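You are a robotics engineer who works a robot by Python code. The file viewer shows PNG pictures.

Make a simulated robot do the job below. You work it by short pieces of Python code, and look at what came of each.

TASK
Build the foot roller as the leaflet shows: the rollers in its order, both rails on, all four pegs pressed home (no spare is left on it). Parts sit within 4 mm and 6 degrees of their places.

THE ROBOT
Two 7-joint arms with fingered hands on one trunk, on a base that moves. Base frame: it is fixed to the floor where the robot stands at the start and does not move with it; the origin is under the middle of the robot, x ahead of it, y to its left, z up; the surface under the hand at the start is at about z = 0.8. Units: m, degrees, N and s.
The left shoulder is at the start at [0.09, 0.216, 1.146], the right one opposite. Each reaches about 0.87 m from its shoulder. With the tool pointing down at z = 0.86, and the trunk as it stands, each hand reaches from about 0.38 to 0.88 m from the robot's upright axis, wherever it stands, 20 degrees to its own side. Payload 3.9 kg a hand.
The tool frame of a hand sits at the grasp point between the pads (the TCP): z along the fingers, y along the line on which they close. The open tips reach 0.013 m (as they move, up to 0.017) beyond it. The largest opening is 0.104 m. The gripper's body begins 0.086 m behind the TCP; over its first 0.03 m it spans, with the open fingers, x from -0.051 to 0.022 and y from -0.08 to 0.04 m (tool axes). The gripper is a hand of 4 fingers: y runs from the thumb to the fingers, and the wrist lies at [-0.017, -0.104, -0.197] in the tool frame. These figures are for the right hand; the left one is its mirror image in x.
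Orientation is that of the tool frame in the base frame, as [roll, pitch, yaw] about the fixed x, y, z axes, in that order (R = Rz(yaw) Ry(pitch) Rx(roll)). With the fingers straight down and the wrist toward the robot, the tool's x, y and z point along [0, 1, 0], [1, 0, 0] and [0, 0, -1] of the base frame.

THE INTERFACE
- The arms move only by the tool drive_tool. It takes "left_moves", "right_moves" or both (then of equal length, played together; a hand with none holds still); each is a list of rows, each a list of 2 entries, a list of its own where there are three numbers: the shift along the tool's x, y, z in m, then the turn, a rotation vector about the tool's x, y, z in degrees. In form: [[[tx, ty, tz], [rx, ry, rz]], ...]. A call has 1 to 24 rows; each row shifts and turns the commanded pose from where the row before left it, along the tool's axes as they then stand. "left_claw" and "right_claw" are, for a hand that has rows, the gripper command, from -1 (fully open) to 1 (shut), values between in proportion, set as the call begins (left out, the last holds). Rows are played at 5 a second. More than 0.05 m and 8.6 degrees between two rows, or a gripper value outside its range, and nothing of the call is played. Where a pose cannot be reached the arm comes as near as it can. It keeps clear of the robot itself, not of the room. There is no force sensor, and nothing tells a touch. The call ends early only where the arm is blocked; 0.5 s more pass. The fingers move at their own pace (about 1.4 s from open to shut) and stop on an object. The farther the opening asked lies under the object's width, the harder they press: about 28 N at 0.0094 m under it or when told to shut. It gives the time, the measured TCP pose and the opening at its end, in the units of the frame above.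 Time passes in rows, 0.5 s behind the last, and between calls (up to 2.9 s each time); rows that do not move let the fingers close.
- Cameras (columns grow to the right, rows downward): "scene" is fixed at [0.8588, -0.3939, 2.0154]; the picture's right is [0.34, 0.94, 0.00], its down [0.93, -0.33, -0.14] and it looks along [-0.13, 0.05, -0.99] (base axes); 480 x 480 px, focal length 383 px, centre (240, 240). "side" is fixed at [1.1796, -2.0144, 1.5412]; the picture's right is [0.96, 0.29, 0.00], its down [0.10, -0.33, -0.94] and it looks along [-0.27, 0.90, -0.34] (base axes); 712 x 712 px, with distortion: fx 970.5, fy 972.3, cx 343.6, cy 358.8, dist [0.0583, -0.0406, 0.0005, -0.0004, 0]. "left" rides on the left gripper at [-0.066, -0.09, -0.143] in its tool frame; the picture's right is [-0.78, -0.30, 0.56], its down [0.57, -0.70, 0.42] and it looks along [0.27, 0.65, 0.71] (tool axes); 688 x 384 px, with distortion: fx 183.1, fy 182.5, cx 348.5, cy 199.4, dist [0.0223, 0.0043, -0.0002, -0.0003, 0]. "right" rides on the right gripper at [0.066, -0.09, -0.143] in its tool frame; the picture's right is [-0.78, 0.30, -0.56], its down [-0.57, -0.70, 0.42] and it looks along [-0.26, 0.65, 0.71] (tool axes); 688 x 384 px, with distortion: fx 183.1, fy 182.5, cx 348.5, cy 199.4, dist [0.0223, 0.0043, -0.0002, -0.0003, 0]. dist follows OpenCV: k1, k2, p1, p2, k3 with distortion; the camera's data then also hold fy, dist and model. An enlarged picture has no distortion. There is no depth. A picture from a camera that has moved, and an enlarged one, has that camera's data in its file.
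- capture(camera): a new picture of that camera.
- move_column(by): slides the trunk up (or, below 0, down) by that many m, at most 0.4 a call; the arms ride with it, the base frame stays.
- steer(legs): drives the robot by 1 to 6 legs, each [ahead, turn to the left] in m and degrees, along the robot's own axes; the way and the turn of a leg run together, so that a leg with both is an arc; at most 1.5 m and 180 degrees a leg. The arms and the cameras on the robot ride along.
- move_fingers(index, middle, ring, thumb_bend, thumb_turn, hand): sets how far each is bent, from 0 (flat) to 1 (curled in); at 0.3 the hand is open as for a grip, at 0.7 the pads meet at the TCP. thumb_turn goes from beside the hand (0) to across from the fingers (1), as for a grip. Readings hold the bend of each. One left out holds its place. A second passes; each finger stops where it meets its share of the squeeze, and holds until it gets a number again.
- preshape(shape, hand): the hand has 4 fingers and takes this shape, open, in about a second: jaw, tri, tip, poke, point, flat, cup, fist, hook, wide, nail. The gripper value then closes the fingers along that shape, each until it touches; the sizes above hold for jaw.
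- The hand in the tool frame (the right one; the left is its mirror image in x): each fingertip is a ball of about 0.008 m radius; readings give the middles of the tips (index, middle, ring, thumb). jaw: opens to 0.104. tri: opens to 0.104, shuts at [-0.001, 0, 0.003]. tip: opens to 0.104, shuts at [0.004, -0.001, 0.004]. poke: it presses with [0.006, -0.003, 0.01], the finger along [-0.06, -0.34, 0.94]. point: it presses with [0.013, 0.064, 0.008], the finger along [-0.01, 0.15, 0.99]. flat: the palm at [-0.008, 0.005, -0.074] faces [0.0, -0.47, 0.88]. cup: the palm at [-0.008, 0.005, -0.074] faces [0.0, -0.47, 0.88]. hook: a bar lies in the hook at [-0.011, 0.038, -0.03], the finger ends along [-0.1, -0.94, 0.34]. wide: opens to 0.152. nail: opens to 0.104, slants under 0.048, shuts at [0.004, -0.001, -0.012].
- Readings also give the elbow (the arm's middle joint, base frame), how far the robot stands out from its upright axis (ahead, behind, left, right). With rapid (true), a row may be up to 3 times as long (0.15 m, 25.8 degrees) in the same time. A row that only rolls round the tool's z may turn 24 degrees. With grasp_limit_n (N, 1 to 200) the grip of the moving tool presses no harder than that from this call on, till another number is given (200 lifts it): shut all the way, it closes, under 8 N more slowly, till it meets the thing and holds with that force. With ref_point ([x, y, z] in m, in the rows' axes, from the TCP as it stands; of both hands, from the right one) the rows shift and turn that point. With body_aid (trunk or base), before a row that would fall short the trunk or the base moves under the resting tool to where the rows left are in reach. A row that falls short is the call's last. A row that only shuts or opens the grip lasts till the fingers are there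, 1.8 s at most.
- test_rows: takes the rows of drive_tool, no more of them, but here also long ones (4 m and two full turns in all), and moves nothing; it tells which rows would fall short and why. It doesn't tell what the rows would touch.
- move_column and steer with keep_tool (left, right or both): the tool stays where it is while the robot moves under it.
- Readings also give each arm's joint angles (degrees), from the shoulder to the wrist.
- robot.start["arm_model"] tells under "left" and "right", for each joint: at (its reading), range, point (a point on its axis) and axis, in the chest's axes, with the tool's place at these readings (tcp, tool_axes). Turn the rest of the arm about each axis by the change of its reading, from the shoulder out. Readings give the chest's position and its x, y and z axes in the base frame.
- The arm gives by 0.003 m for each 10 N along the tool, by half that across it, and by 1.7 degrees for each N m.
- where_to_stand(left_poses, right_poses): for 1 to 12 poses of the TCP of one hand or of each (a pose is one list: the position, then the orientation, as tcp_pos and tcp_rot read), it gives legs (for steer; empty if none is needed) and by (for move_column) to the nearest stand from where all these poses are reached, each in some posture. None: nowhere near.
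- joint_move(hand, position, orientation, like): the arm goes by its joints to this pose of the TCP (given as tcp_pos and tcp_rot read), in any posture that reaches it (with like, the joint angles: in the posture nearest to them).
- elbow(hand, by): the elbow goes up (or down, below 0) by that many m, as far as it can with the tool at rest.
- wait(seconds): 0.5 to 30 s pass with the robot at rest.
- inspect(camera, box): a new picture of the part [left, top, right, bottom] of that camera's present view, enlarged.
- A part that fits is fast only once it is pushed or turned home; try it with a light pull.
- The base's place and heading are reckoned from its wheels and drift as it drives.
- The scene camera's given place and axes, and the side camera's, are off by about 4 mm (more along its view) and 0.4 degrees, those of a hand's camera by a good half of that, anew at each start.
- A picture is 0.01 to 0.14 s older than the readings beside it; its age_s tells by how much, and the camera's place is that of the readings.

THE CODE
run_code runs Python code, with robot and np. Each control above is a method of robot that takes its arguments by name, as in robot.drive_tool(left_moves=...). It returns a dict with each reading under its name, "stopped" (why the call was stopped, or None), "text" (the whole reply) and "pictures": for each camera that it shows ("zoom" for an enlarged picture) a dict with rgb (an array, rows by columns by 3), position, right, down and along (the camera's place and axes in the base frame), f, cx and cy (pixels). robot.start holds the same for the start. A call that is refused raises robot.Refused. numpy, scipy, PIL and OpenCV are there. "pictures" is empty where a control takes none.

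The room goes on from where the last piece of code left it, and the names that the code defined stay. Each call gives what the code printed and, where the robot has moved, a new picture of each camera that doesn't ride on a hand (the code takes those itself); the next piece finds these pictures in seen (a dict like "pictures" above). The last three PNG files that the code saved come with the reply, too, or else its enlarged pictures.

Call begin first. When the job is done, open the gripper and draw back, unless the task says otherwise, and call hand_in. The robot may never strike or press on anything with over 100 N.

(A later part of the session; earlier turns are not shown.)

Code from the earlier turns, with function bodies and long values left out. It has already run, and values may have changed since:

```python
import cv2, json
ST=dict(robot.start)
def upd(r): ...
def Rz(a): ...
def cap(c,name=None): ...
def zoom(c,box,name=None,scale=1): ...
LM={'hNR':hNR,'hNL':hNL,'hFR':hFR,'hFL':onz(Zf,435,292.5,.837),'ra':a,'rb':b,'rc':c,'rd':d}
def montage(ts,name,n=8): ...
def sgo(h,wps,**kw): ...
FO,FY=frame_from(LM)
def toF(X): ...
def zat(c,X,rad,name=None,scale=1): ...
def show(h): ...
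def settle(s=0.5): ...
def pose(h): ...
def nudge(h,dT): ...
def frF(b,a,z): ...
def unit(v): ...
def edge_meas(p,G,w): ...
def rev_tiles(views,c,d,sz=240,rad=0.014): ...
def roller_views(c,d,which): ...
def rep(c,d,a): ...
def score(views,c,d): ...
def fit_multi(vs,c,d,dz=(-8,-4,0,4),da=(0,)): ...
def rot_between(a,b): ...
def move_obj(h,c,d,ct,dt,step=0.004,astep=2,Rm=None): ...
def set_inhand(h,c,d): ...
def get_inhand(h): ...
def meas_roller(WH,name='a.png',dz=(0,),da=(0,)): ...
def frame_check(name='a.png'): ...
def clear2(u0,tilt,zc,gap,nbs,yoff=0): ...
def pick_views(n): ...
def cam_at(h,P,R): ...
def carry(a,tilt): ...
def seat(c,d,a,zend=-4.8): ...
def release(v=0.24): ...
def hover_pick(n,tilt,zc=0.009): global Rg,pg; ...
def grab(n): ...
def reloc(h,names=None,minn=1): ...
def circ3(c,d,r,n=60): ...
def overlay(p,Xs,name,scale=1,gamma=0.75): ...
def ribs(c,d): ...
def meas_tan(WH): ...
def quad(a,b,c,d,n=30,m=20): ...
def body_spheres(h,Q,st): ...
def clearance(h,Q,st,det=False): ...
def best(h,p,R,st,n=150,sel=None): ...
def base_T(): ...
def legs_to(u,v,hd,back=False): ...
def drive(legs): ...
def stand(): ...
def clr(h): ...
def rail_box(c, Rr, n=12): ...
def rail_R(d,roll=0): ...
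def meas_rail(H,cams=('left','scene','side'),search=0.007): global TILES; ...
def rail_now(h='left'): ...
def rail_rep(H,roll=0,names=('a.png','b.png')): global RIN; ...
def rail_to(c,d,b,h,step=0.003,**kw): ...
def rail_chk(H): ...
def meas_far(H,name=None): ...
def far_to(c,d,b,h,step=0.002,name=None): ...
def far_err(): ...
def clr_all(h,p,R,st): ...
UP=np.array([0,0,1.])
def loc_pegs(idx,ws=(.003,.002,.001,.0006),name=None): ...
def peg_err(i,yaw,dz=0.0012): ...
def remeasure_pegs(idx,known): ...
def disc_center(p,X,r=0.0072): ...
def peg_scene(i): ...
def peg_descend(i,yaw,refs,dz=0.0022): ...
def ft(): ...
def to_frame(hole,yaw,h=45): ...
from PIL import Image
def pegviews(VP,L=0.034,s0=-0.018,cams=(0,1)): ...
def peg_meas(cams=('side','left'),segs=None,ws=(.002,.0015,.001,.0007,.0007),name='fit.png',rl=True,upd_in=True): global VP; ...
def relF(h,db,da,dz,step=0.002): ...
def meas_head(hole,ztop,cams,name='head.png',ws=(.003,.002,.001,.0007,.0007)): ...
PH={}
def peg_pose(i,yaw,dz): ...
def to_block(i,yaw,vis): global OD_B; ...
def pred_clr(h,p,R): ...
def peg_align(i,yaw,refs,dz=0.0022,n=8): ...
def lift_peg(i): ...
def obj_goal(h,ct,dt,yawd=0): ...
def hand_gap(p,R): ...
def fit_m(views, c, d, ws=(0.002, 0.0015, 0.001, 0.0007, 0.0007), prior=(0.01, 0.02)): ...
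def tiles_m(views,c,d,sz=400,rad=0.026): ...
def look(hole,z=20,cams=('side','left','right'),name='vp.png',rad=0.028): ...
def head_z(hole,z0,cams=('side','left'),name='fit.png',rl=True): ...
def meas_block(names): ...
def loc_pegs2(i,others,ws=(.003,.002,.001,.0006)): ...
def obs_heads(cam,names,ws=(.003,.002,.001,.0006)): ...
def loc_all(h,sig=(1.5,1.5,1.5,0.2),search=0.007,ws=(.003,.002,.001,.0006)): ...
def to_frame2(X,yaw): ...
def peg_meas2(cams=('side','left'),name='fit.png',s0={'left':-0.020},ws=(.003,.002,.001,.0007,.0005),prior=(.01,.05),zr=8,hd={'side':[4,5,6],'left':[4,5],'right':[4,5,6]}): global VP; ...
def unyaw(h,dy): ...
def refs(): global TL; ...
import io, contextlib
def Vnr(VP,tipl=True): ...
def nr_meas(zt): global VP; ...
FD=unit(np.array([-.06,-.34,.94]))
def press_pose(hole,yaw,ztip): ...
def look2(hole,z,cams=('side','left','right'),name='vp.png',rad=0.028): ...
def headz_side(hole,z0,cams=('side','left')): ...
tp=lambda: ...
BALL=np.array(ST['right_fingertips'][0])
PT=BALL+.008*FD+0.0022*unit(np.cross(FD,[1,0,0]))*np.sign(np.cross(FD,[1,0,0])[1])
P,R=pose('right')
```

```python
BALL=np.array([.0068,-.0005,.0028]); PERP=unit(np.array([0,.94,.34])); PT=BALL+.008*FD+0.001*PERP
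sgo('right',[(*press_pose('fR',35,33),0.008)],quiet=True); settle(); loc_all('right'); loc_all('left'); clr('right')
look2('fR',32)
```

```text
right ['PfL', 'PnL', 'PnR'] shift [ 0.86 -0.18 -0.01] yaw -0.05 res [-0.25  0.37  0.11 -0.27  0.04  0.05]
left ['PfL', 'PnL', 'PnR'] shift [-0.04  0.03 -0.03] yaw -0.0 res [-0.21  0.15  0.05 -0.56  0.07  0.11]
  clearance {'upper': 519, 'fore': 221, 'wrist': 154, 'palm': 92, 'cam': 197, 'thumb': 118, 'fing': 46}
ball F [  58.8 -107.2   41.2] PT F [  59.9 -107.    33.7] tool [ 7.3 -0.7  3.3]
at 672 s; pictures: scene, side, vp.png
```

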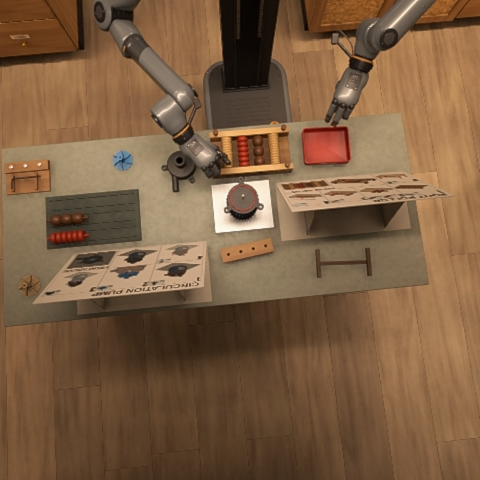

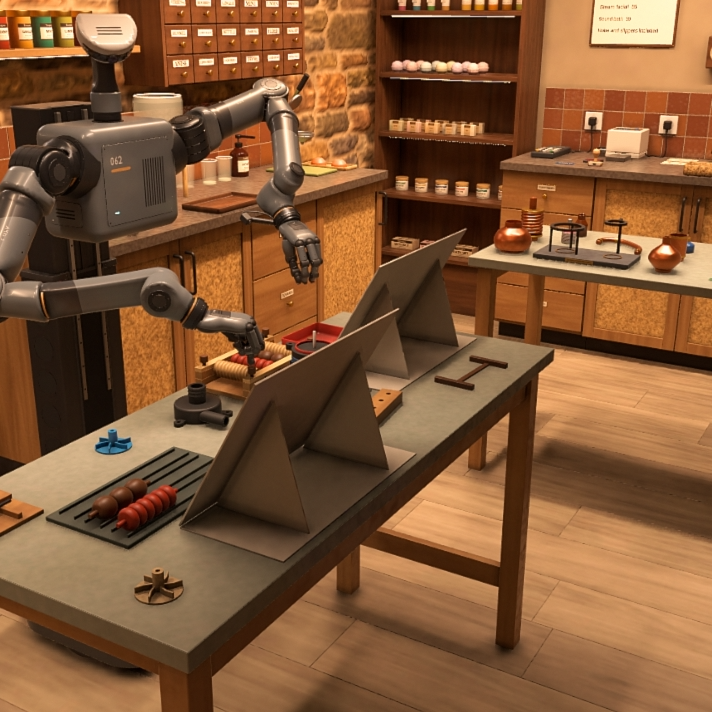

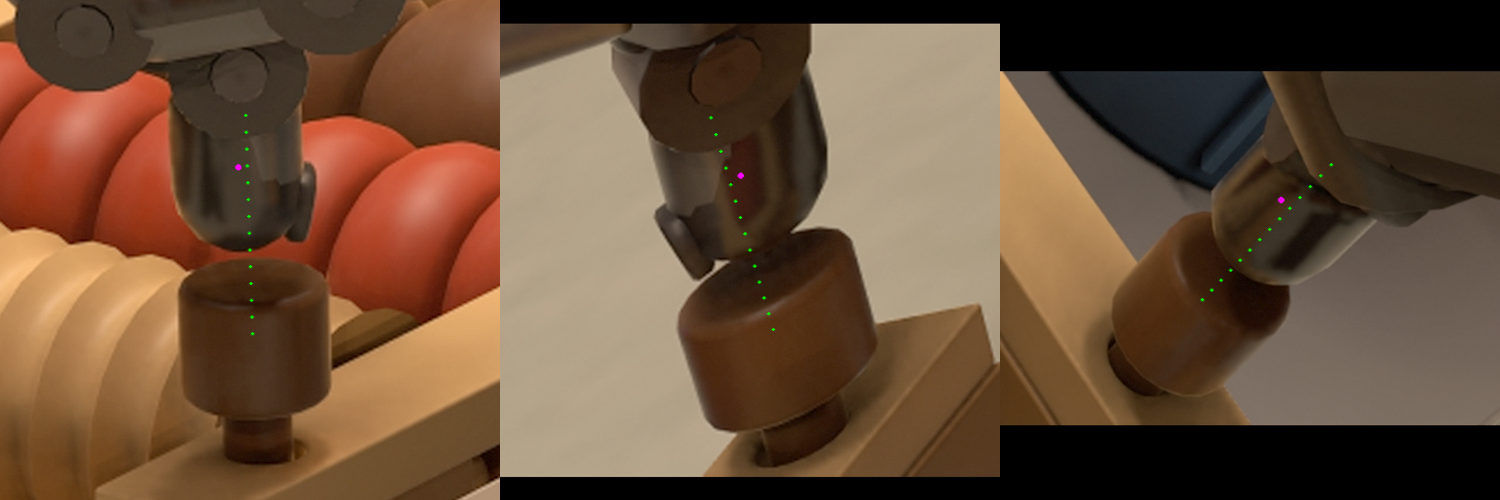

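```python
relF('right',1.2,-0.8,-3,step=0.0015); relF('right',0,0,-9,step=0.001); show('right'); look2('fR',24,cams=('side','left'))
```

```text
right t 676.7 T [ 0.5492 -0.1953  0.8798] rpy [159.2  -3.7 125.7] gap 0.0381 q [0.9, 44.1, -22.3, 117.8, 44.9, -39.0, -0.5] elT [ 0.11 -0.45  1.01] 
ball F [  62.6 -109.2   35.9] PT F [  63.5 -109.2   27.9] tool [ 7.3 -0.2  3. ]
at 677 s; pictures: scene, side, vp.png
```

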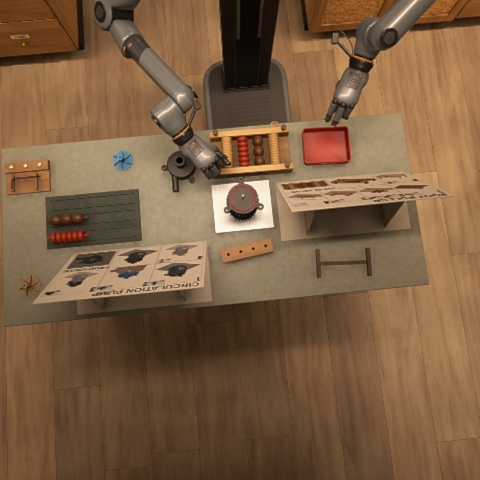

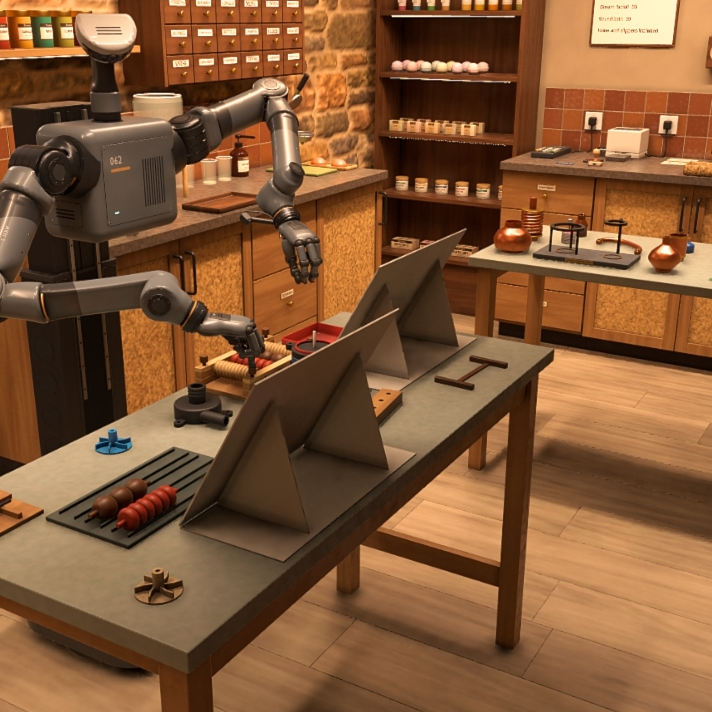

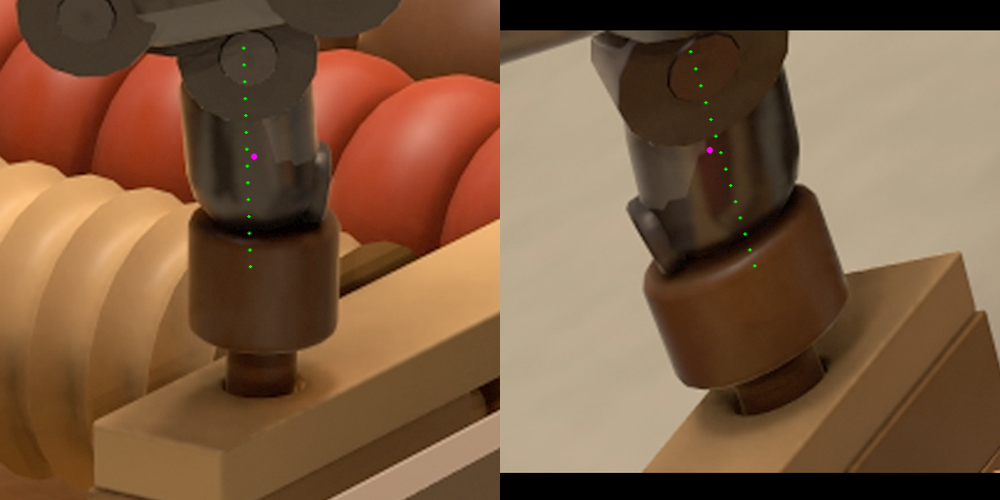

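```python
relF('right',-1.0,0,-5,step=0.001); show('right'); look2('fR',24,cams=('side','left'))
```

```text
right t 678.6 T [ 0.5478 -0.1956  0.8797] rpy [159.   -3.6 125.7] gap 0.0383 q [0.7, 44.0, -22.3, 117.6, 45.0, -38.4, -0.8] elT [ 0.1  -0.45  1.02] 
ball F [  62.2 -109.5   35.3] PT F [  62.2 -109.5   27.8] tool [6.8 0.4 3.7]
at 679 s; pictures: scene, side, vp.png
```

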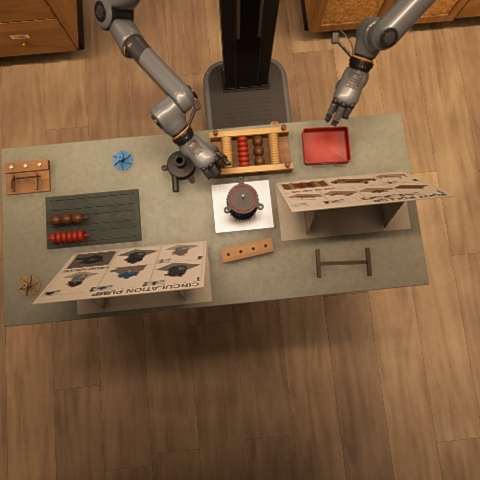

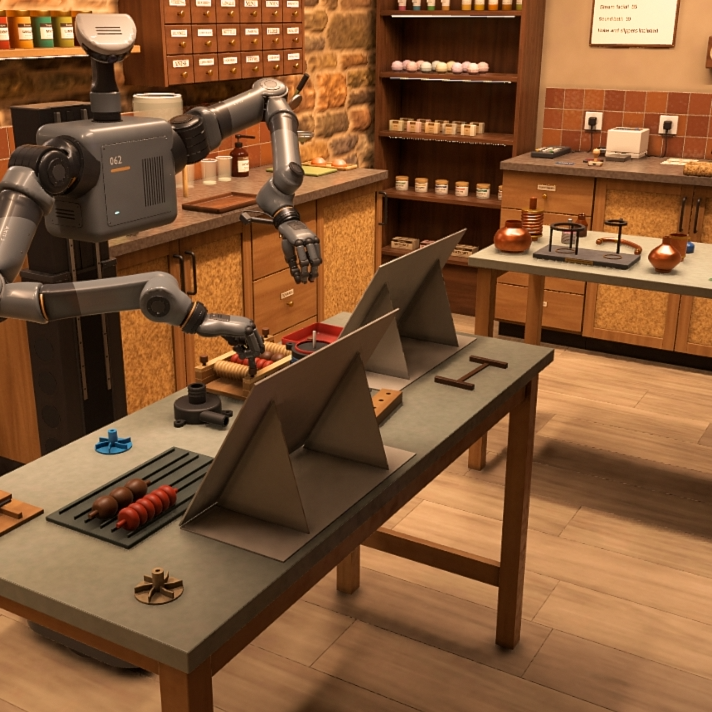

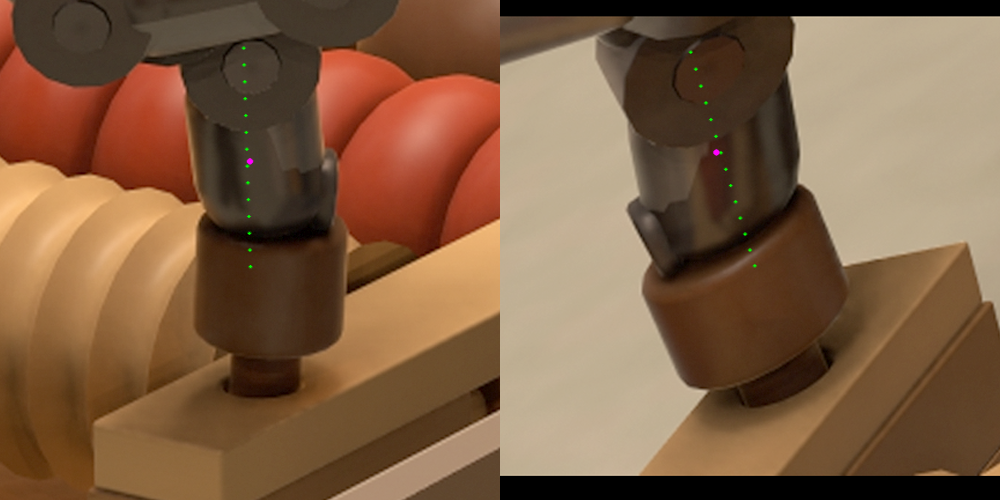

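```python
a=zat('side',frF(61,-108,30),0.03)
upd(robot.drive_tool(right_moves=[[[0,0,0],[0,0,0]]]*2)); settle(); show('right')
b=zat('side',frF(61,-108,30),0.03)
A,B=[cv2.resize(np.asarray(q['rgb']).astype(np.uint8),(600,600)) for q in (a,b)]
Image.fromarray(np.hstack([A,B,np.clip(np.abs(A.astype(int)-B)*4,0,255).astype(np.uint8)])).save('cmp.png')
import glob,os; print(sorted([f for f in glob.glob('*.png') if not f[0].isdigit()],key=os.path.getmtime)[:60]); print(os.getcwd())
```

```text
right t 679.6 T [ 0.5478 -0.1956  0.8796] rpy [159.   -3.6 125.7] gap 0.0383 q [0.7, 44.0, -22.3, 117.6, 45.0, -38.4, -0.8] elT [ 0.1  -0.45  1.02] 
['a.png', 'b.png', 'c.png', 'rel.png', 'f2.png', 'head2.png', 'fit0.png', 'f1.png', 'pegs.png', 'grip.png', 'grip2.png', 'lift.png', 'fit.png', 'head.png', 'poke.png', 'poke2.png', 'vp.png', 'cmp.png']
/workdir/runs/start0
at 680 s; pictures: scene, side, cmp.png
```

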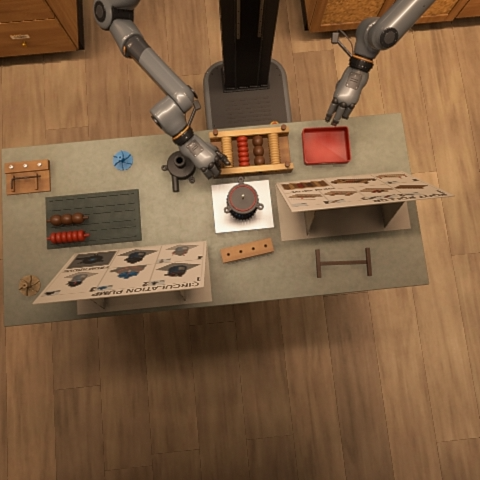

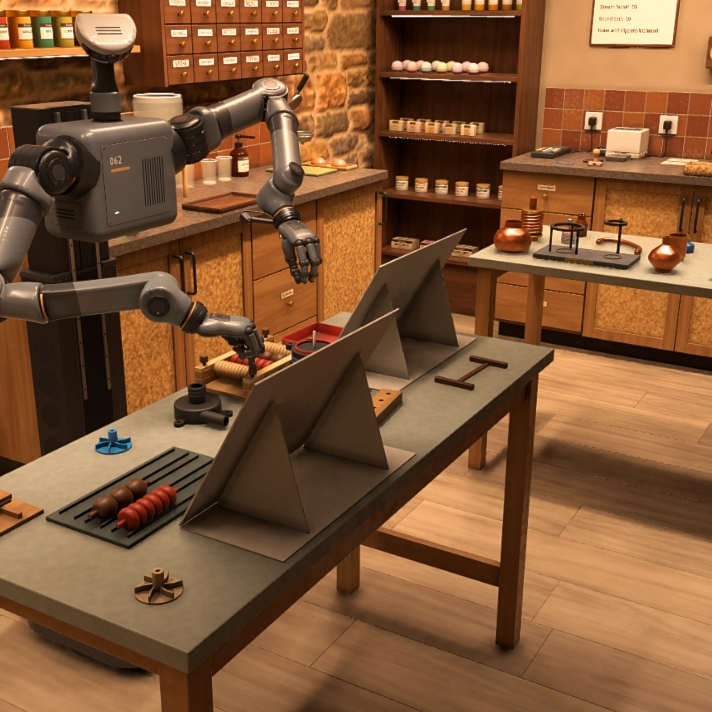

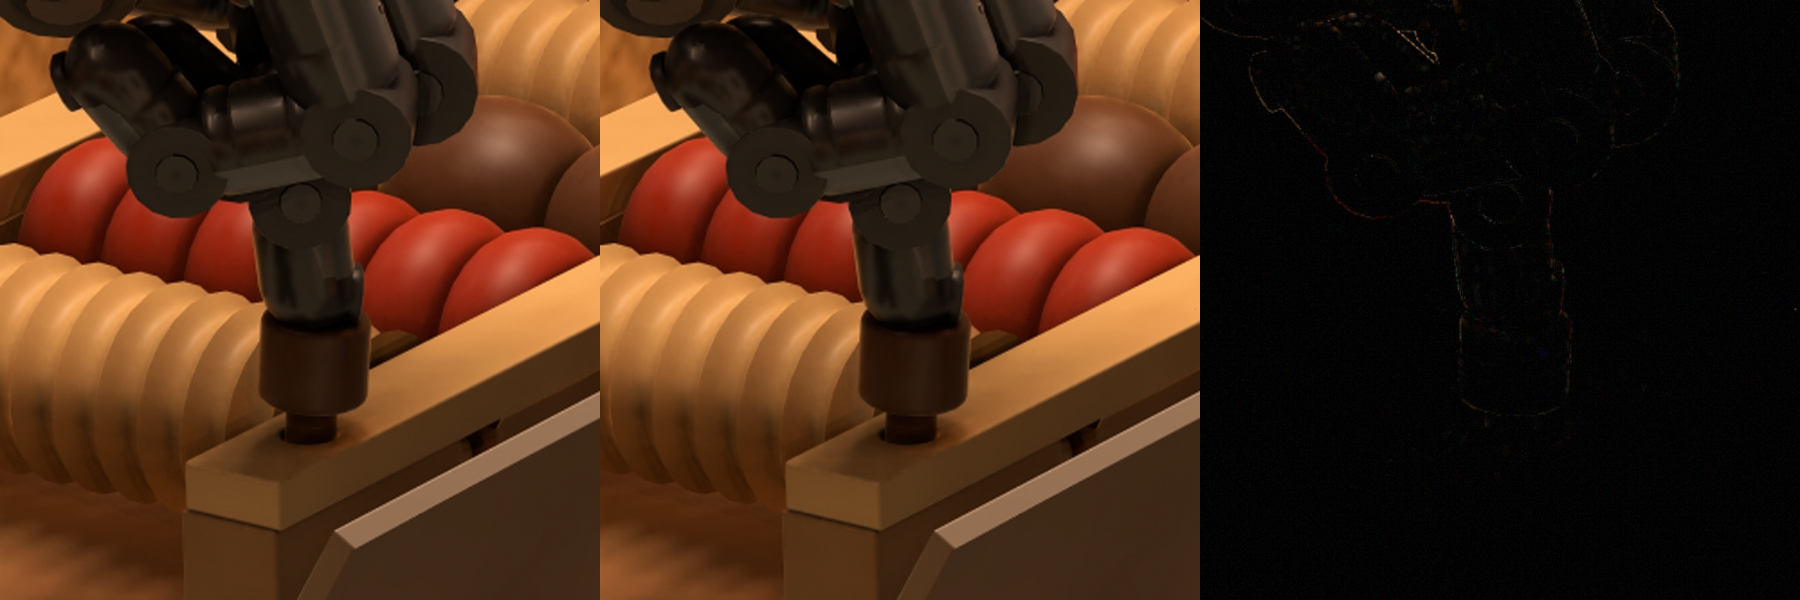

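```python
ims=[]
for k in range(4):
    relF('right',0,0,4,step=0.002); P,R=pose('right'); print(k,(toF(P+R@PT)*1000).round(1))
    q=zat('side',frF(61,-108,26),0.02); ims.append(cv2.resize(np.asarray(q['rgb']).astype(np.uint8),(400,400)))
Image.fromarray(np.hstack(ims)).save('cmp.png')
relF('right',0,0,30,step=0.015); loc_all('left')
c,d=meas_head('fR',28,('side','left'))
p=cap('left','leftfull.png')
```

```text
0 [  62.  -109.2   28. ]
1 [  61.7 -109.6   27.1]
2 [  60.9 -108.    28.8]
3 [  60.6 -109.1   33.4]
left ['PfL', 'PnL', 'PnR'] shift [-0.47 -0.06  1.79] yaw -0.07 res [-0.13  0.24 -0.01 -0.5   0.07  0.06]
fR head top [  60.79 -107.49   27.39] tilt [0.47 0.38] err 0.07
at 687 s; pictures: scene, side, cmp.png, head.png, leftfull.png
```

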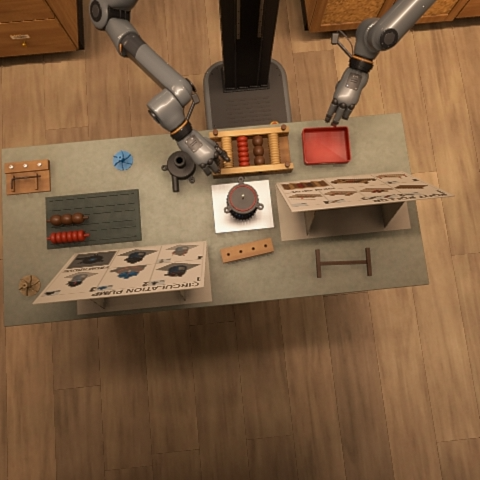

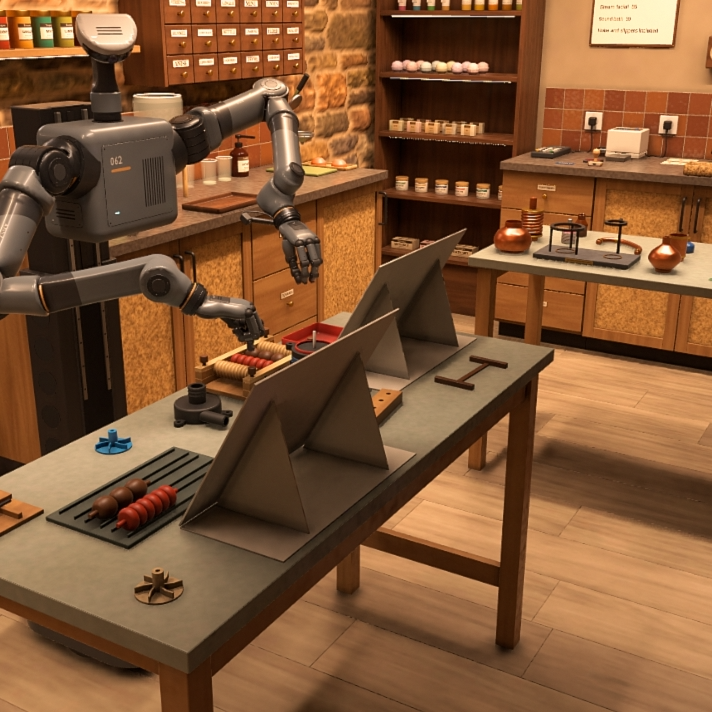

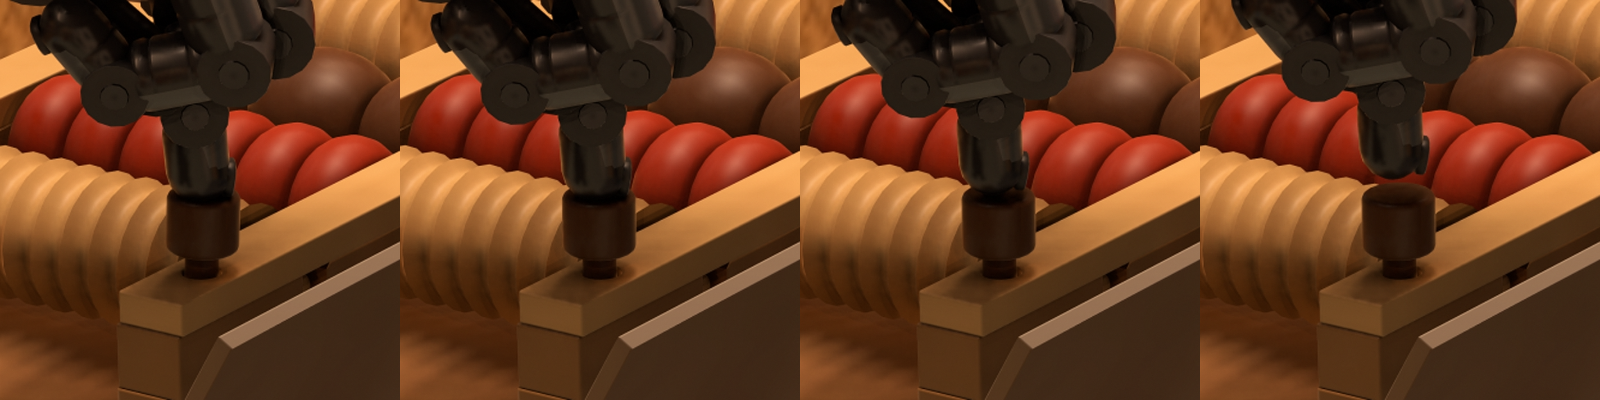

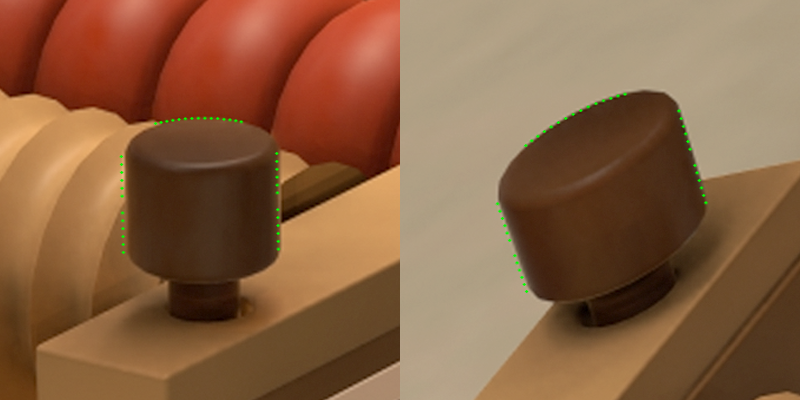

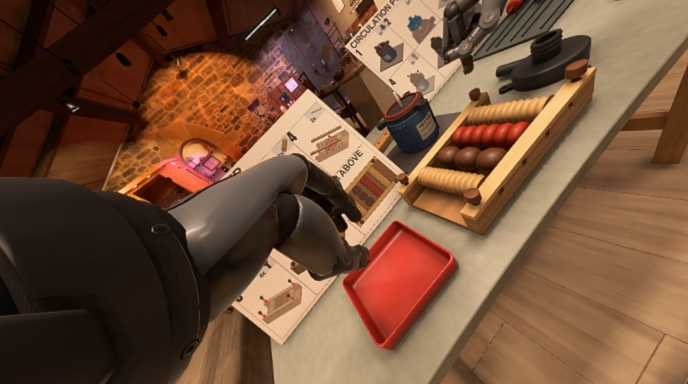

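```python
zoom('left',[235,255,330,345],'z1.png'); p=cap('right','rightfull.png')
```

```text
at 687 s; pictures: z1.png, rightfull.png
```

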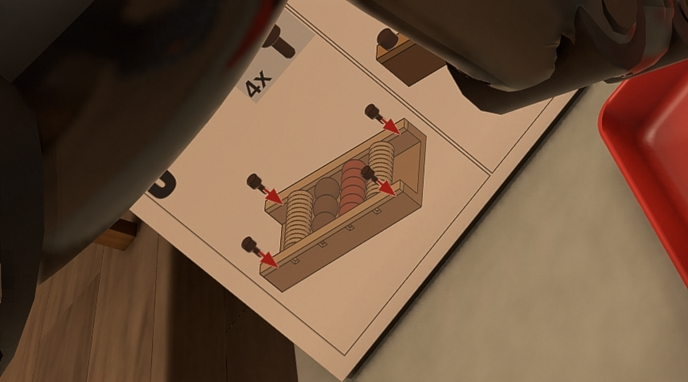

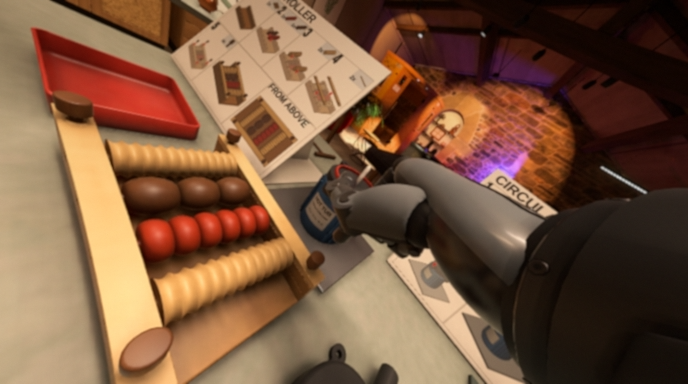

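```python
p=zoom('right',[205,50,255,112],'z1.png',2); p=zoom('right',[170,0,390,180],'z2.png',2)
```

```text
at 687 s; pictures: z1.png, z2.png
```

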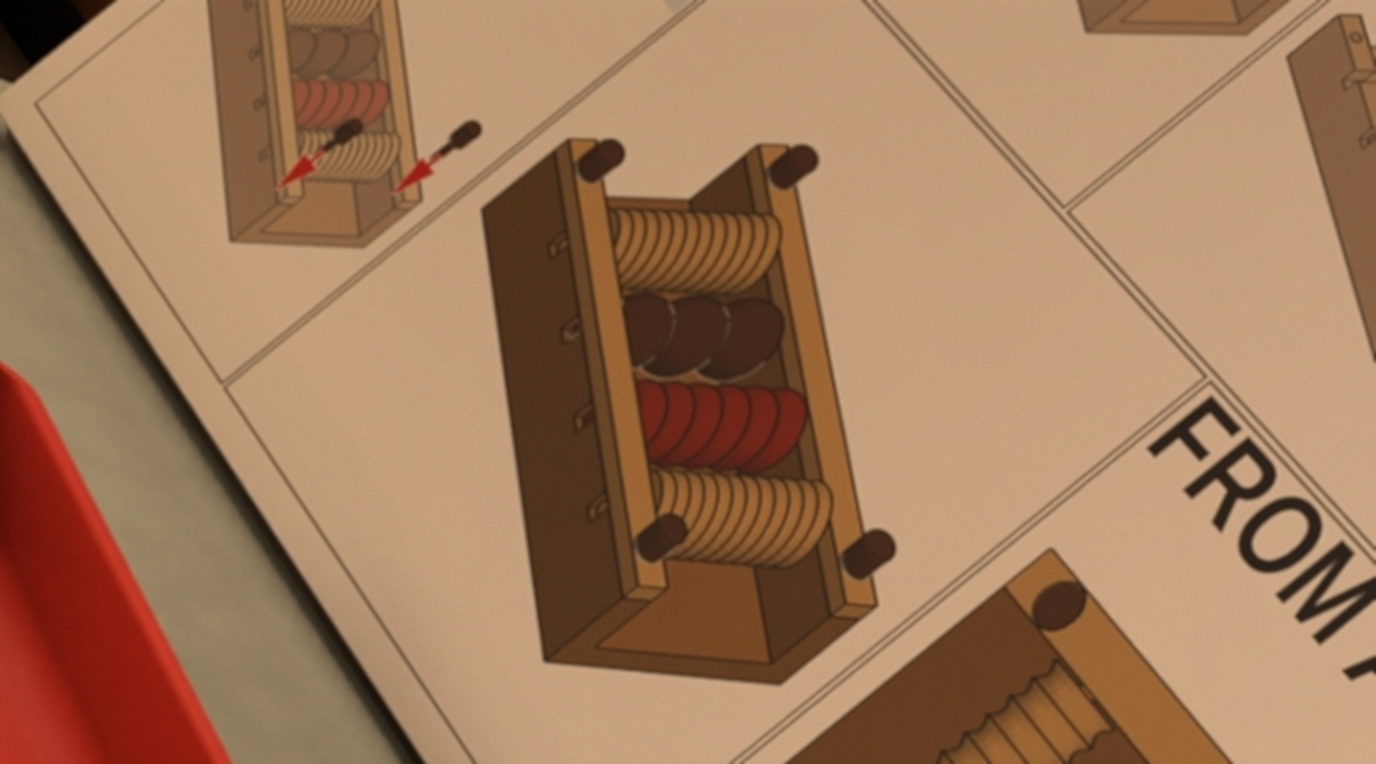

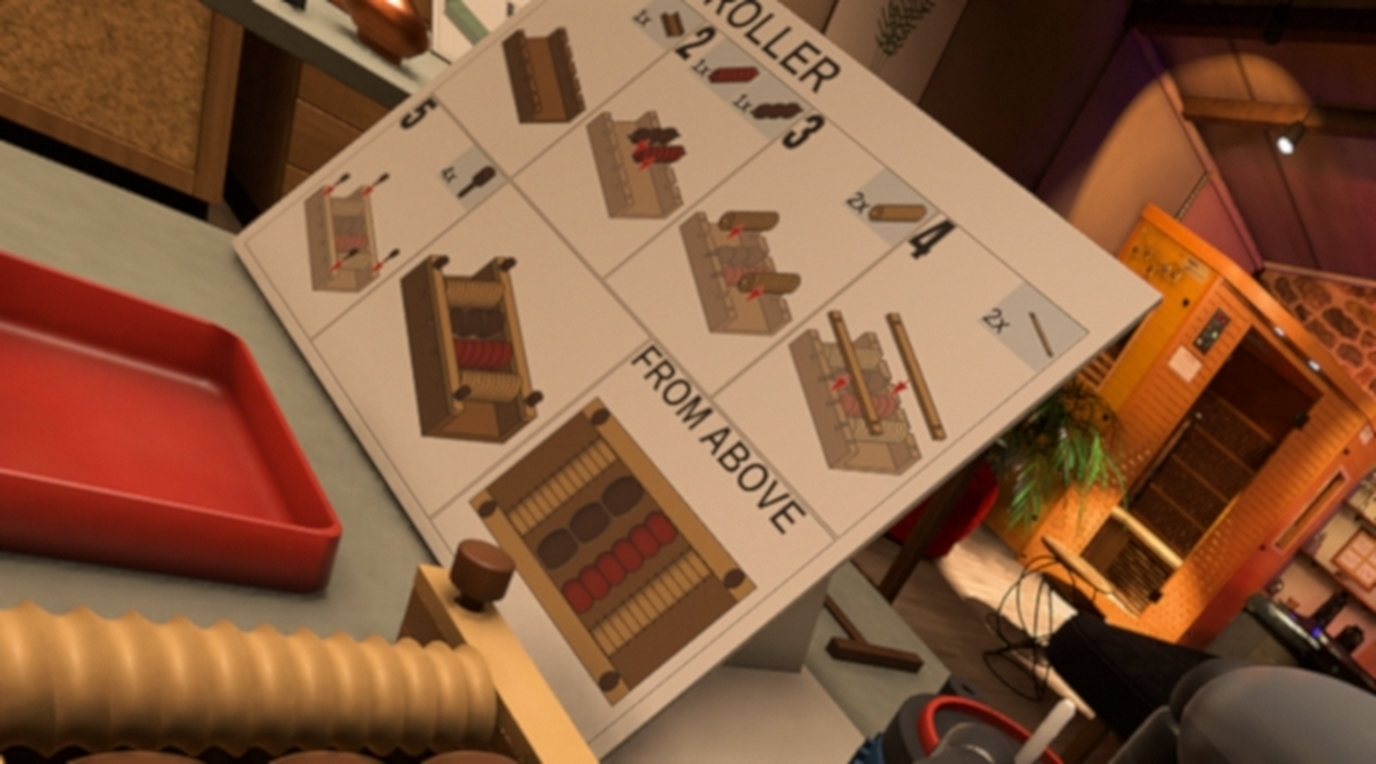

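```python
def headload(hole,z0,cams=('side','left')):
    b,a=toF(PH[hole][0])[:2]*1000; c0=frF(b,a,z0); ps=[zat(k,c0-[0,0,.007],0.025) for k in cams]
    V=[(p,[((-0.0125,-0.002,.0085,False),[0,1,2,3]),((-0.001,-0.0137,.0085,True),[4,5,6])]) for p in ps]
    with contextlib.redirect_stdout(io.StringIO()):
        c,d=fit_m(V,c0,UP,ws=(.003,.002,.001,.0006),prior=(.01,.05))
    T=toF(c)*1000; print('  head',T.round(2),'tilt',np.degrees((Rz(FY).T@d)[:2]).round(1),'tip',(np.array(ST['right_fingertips'][0])*1000).round(1),'t',ST.get('time'))
    return T,tiles_m(V,c,d,300)
PH['fR']=(frF(60.9,-108.1,27.4),UP)
sgo('right',[(*press_pose('fR',35,30.5),0.008)],quiet=True); settle(); loc_all('right'); loc_all('left')
P,R=pose('right'); e=toF(P+R@PT)*1000-np.array([60.9,-108.1,27.4]); print(e); look2('fR',28,name='vp0.png')
TT=[]; T,t=headload('fR',27.4); TT+=t
back=np.array([-np.cos(np.radians(35)),-np.sin(np.radians(35))])
relF('right',-e[0],-e[1],-(e[2]-0.5),step=0.001)
relF('right',*(back*1.2),-7.5,step=0.001); T,t=headload('fR',27.4); TT+=t
montage(TT,'hz.png',4)
```

```text
right ['PfL', 'PnL', 'PnR'] shift [-0.49  0.98 -0.55] yaw -0.05 res [-0.17 -0.03  0.09 -0.04 -0.    0.06]
left ['PfL', 'PnL', 'PnR'] shift [-0.09  0.03 -0.02] yaw -0.0 res [-0.12  0.22  0.01 -0.51  0.07  0.08]
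[-0.3374  0.4176  3.7761]
ball F [  60.  -108.2   39. ] PT F [  60.6 -107.7   31.2] tool [ 6.7 -0.3  3. ]
  head [  60.84 -107.53   27.66] tilt [0.9 0.2] tip [ 6.7 -0.3  3. ] t 688.4
  head [  60.38 -106.9    27.18] tilt [-0.8 -1.2] tip [ 6.2 -0.1  3. ] t 692.1
at 692 s; pictures: scene, side, vp0.png, hz.png
```

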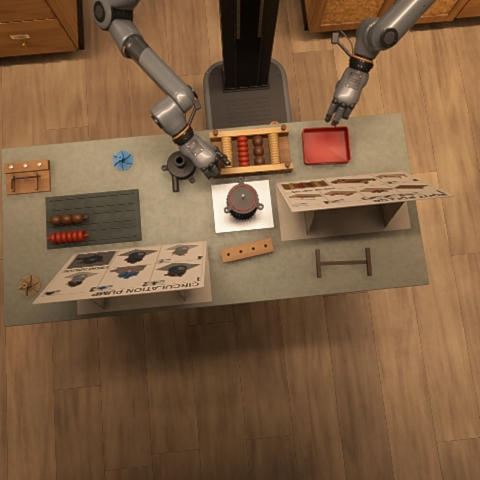

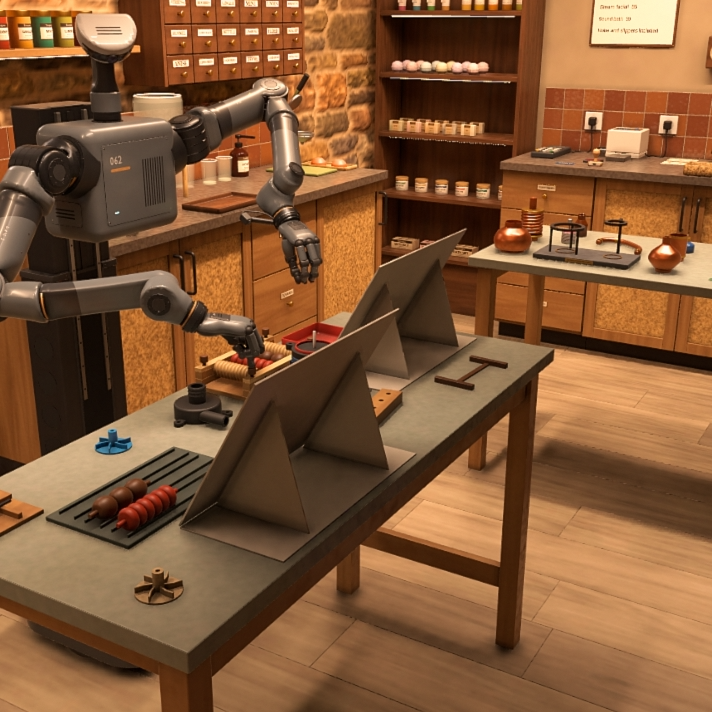

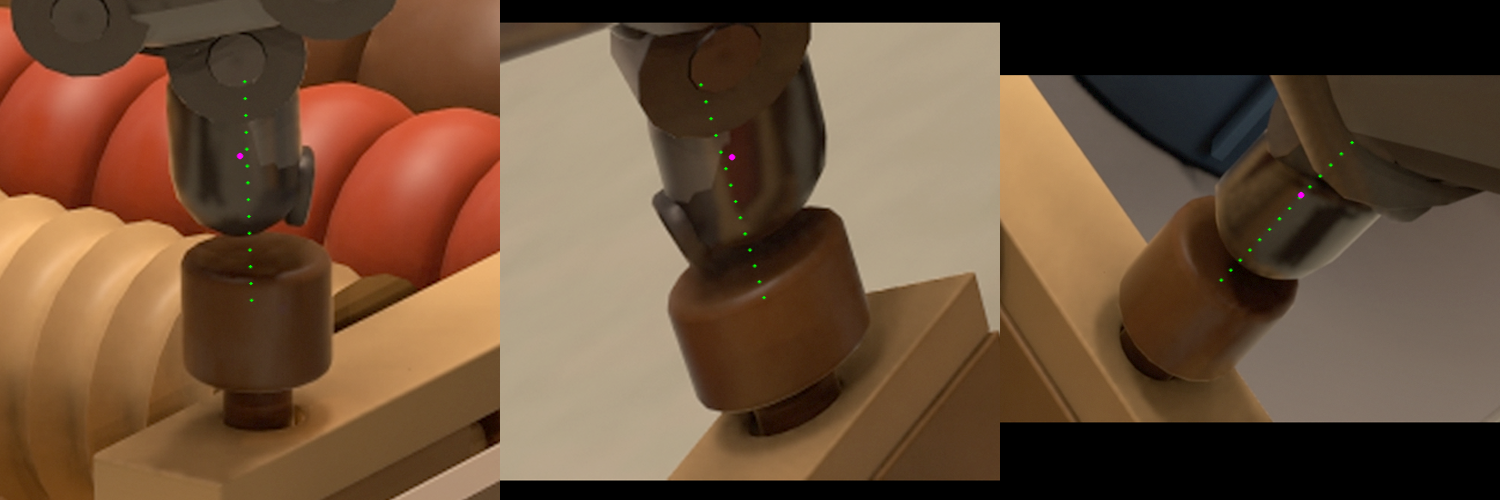

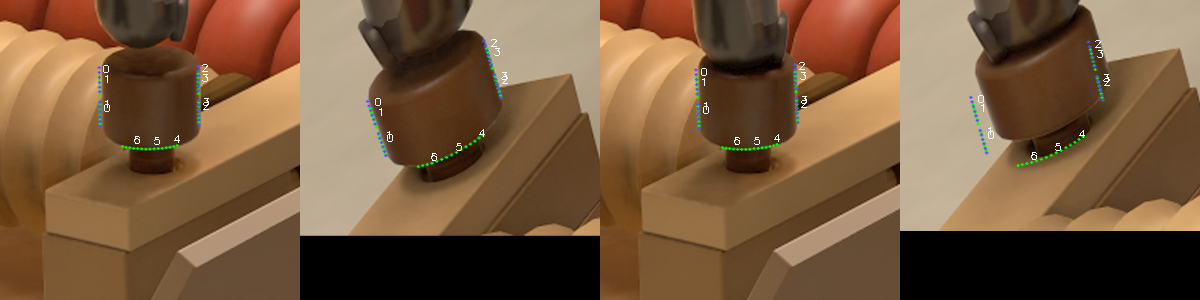

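```python
def q_loc(h='left'):
    with contextlib.redirect_stdout(io.StringIO()): loc_all(h)
TT=[]; q_loc(); T,t=headload('fR',27.2)
for k in range(2):
    corr=np.clip(np.array([60.9,-107.8])-T[:2],-1,1)*0.7+back*0.4
    relF('right',*corr,-3,step=0.001); q_loc(); T,t=headload('fR',T[2]-0.5); TT+=t
settle(2); q_loc(); T,t=headload('fR',T[2]); TT+=t
montage(TT,'hz.png',6)
```

```text
head [  61.08 -107.99   27.71] tilt [ 0.8 -0. ] tip [ 6.2 -0.1  3. ] t 692.1
Traceback (most recent call last):
  File "code134", line 21, in loc_all
    oh=observe(h,VISH,h[0],search=search) if VISH else []; op=obs_heads(h,VISP,ws)
                                                              ~~~~~~~~~^^^^^^^^^^^
  File "code134", line 6, in obs_heads
    X=LM[n]; p=zat(cam,X-[0,0,.005],0.025)
               ~~~^^^^^^^^^^^^^^^^^^^^^^^^
  File "code22", line 16, in zat
    p=zoom_at(c,X,rad,fix(cap(c),c),name,scale)
                      ~~~^^^^^^^^^^
  File "code24", line 8, in fix
    q=corr(p,CC[c])
TypeError: 'numpy.ndarray' object is not callable
at 694 s; pictures: scene, side, 2840_zoom.png, 2842_zoom.png, 2844_zoom.png
```

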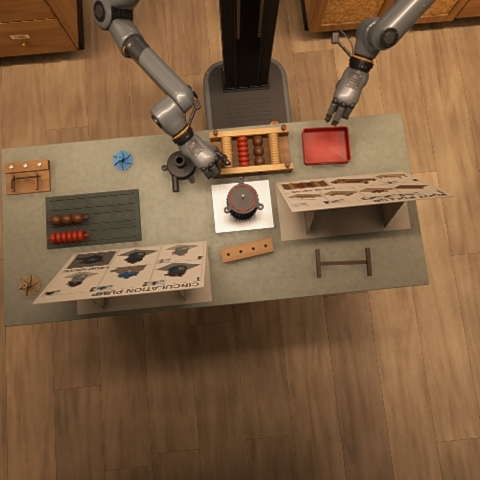

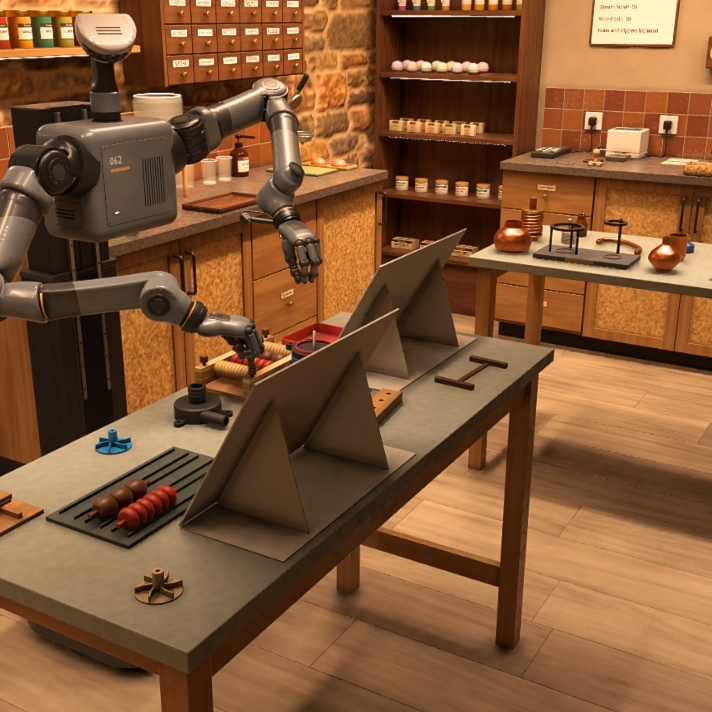

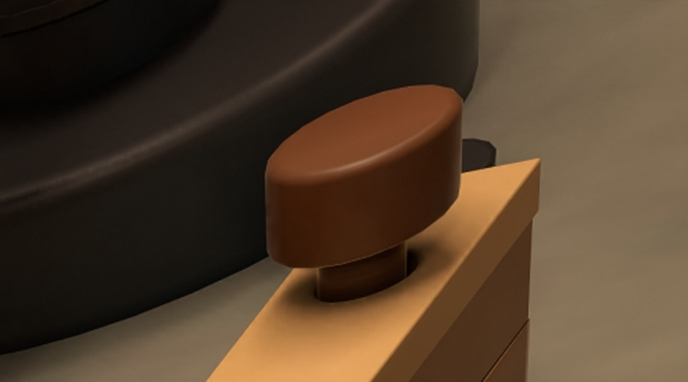

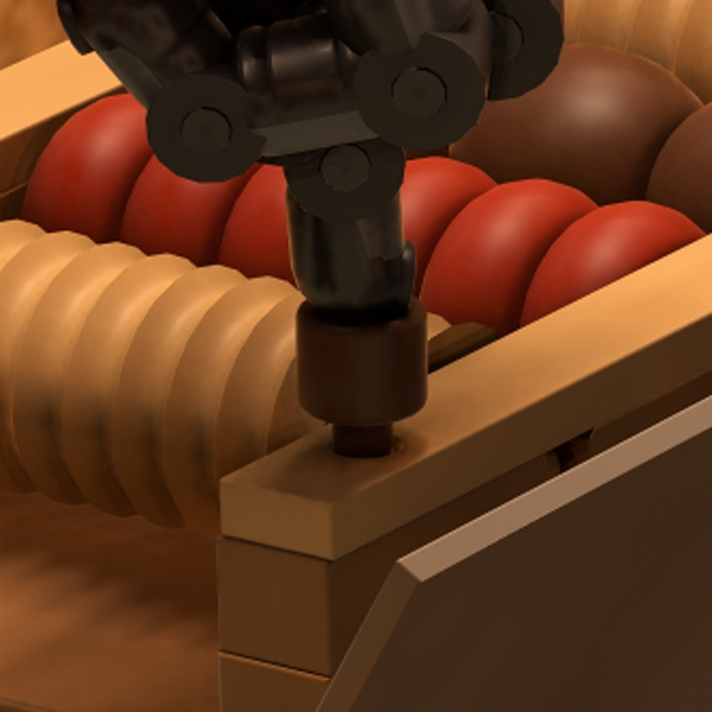

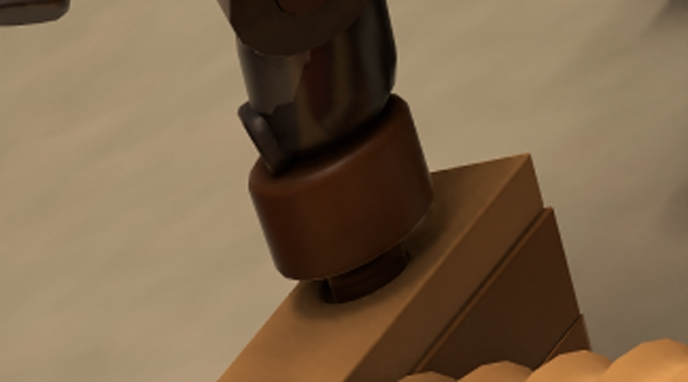

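```python
import linecache, ast
found=[]
for k_,v_ in list(linecache.cache.items()):
    if k_.startswith('code') and len(v_)>2:
        src=''.join(v_[2])
        if 'def corr(' in src:
            for nd in ast.parse(src).body:
                if isinstance(nd,ast.FunctionDef) and nd.name=='corr': found.append((int(k_[4:]),ast.get_source_segment(src,nd)))
found.sort(); print(found)
exec(found[-1][1],globals())
q_loc(); T,t=headload('fR',27.2); montage(t,'hz.png',2)
```

```text
[(16, "def corr(p,c6):\n    R=camR(p); q=dict(p); R2=R@Rot.from_rotvec(c6[3:]).as_matrix()\n    q['position']=np.array(p['position'])+R@c6[:3]; q['right'],q['down'],q['along']=R2.T; return q")]
  head [  61.87 -107.66   27.37] tilt [1.9 1.7] tip [7.2 0.9 3.7] t 693.6
at 694 s; pictures: hz.png
```

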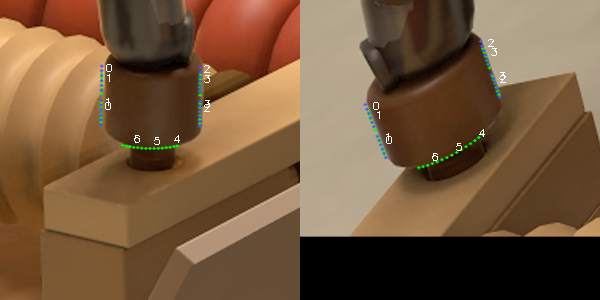

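```python
TT=[]; over=10.0
def pstep(hole,T,dz,bk,tgt):
    global over
    cr=np.clip(np.array(tgt)-T[:2],-1.5,1.5)*0.8+bk*0.15*dz
    relF('right',*cr,-dz,step=0.001); q_loc(); T2,t=headload(hole,T[2]-0.5); TT.extend(t)
    over+=dz-(T[2]-T2[2]); print('   overtravel',round(over,1),'~N',round(over/0.29)); return T2
T=pstep('fR',T,3,back,(60.9,-107.9))
if over<13.5: T=pstep('fR',T,2,back,(60.9,-107.9))
settle(2); q_loc(); T,t=headload('fR',T[2]); TT+=t
montage(TT,'hz.png',6)
```

```text
head [  60.36 -106.98   22.59] tilt [ 0.4 -0.2] tip [6.7 1.  2.7] t 695.4
   overtravel 8.2 ~N 28
  head [  61.15 -108.21   21.65] tilt [0.2 0. ] tip [6.7 1.  2.7] t 696.6
   overtravel 9.3 ~N 32
  head [  61.16 -108.19   21.62] tilt [0.5 0.1] tip [6.7 1.  2.7] t 698.7
at 699 s; pictures: scene, side, hz.png
```

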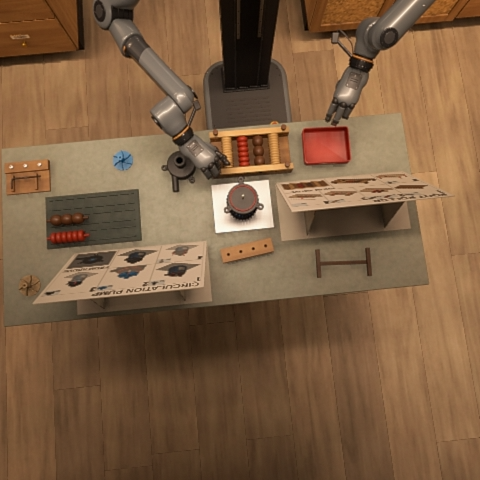

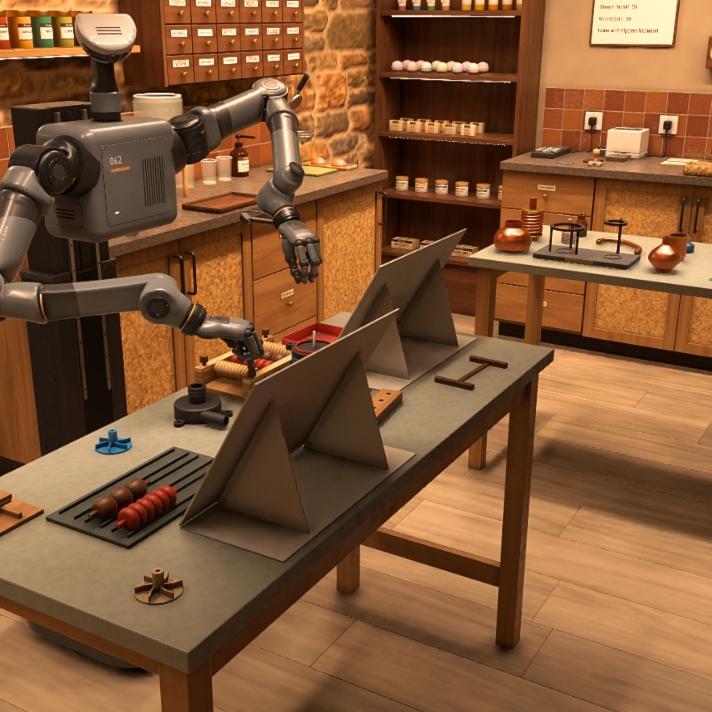

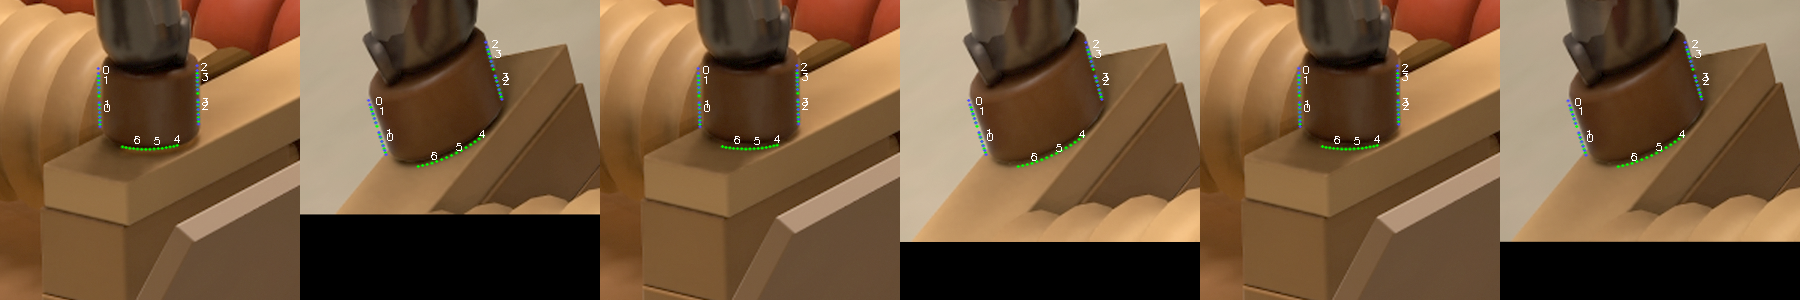

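```python
TT=[]; T=pstep('fR',T+[0,0,0],2.2,back*0,(61.1,-108.1))
relF('right',0,0,14,step=0.002); relF('right',0,0,35,step=0.015); q_loc()
c,d=meas_head('fR',22,('side','left')); PH['fR']=(c,d); LM['PfR']=c.copy()
_=look('fR',z=12,cams=('side','left'),rad=0.02)
```

```text
head [  61.11 -108.07   21.59] tilt [ 0.1 -0.1] tip [7.4 1.6 4.4] t 700.1
   overtravel 11.5 ~N 39
fR head top [  60.54 -108.05   22.02] tilt [-0.12 -0.01] err 0.113
at 704 s; pictures: scene, side, head.png, vp.png
```

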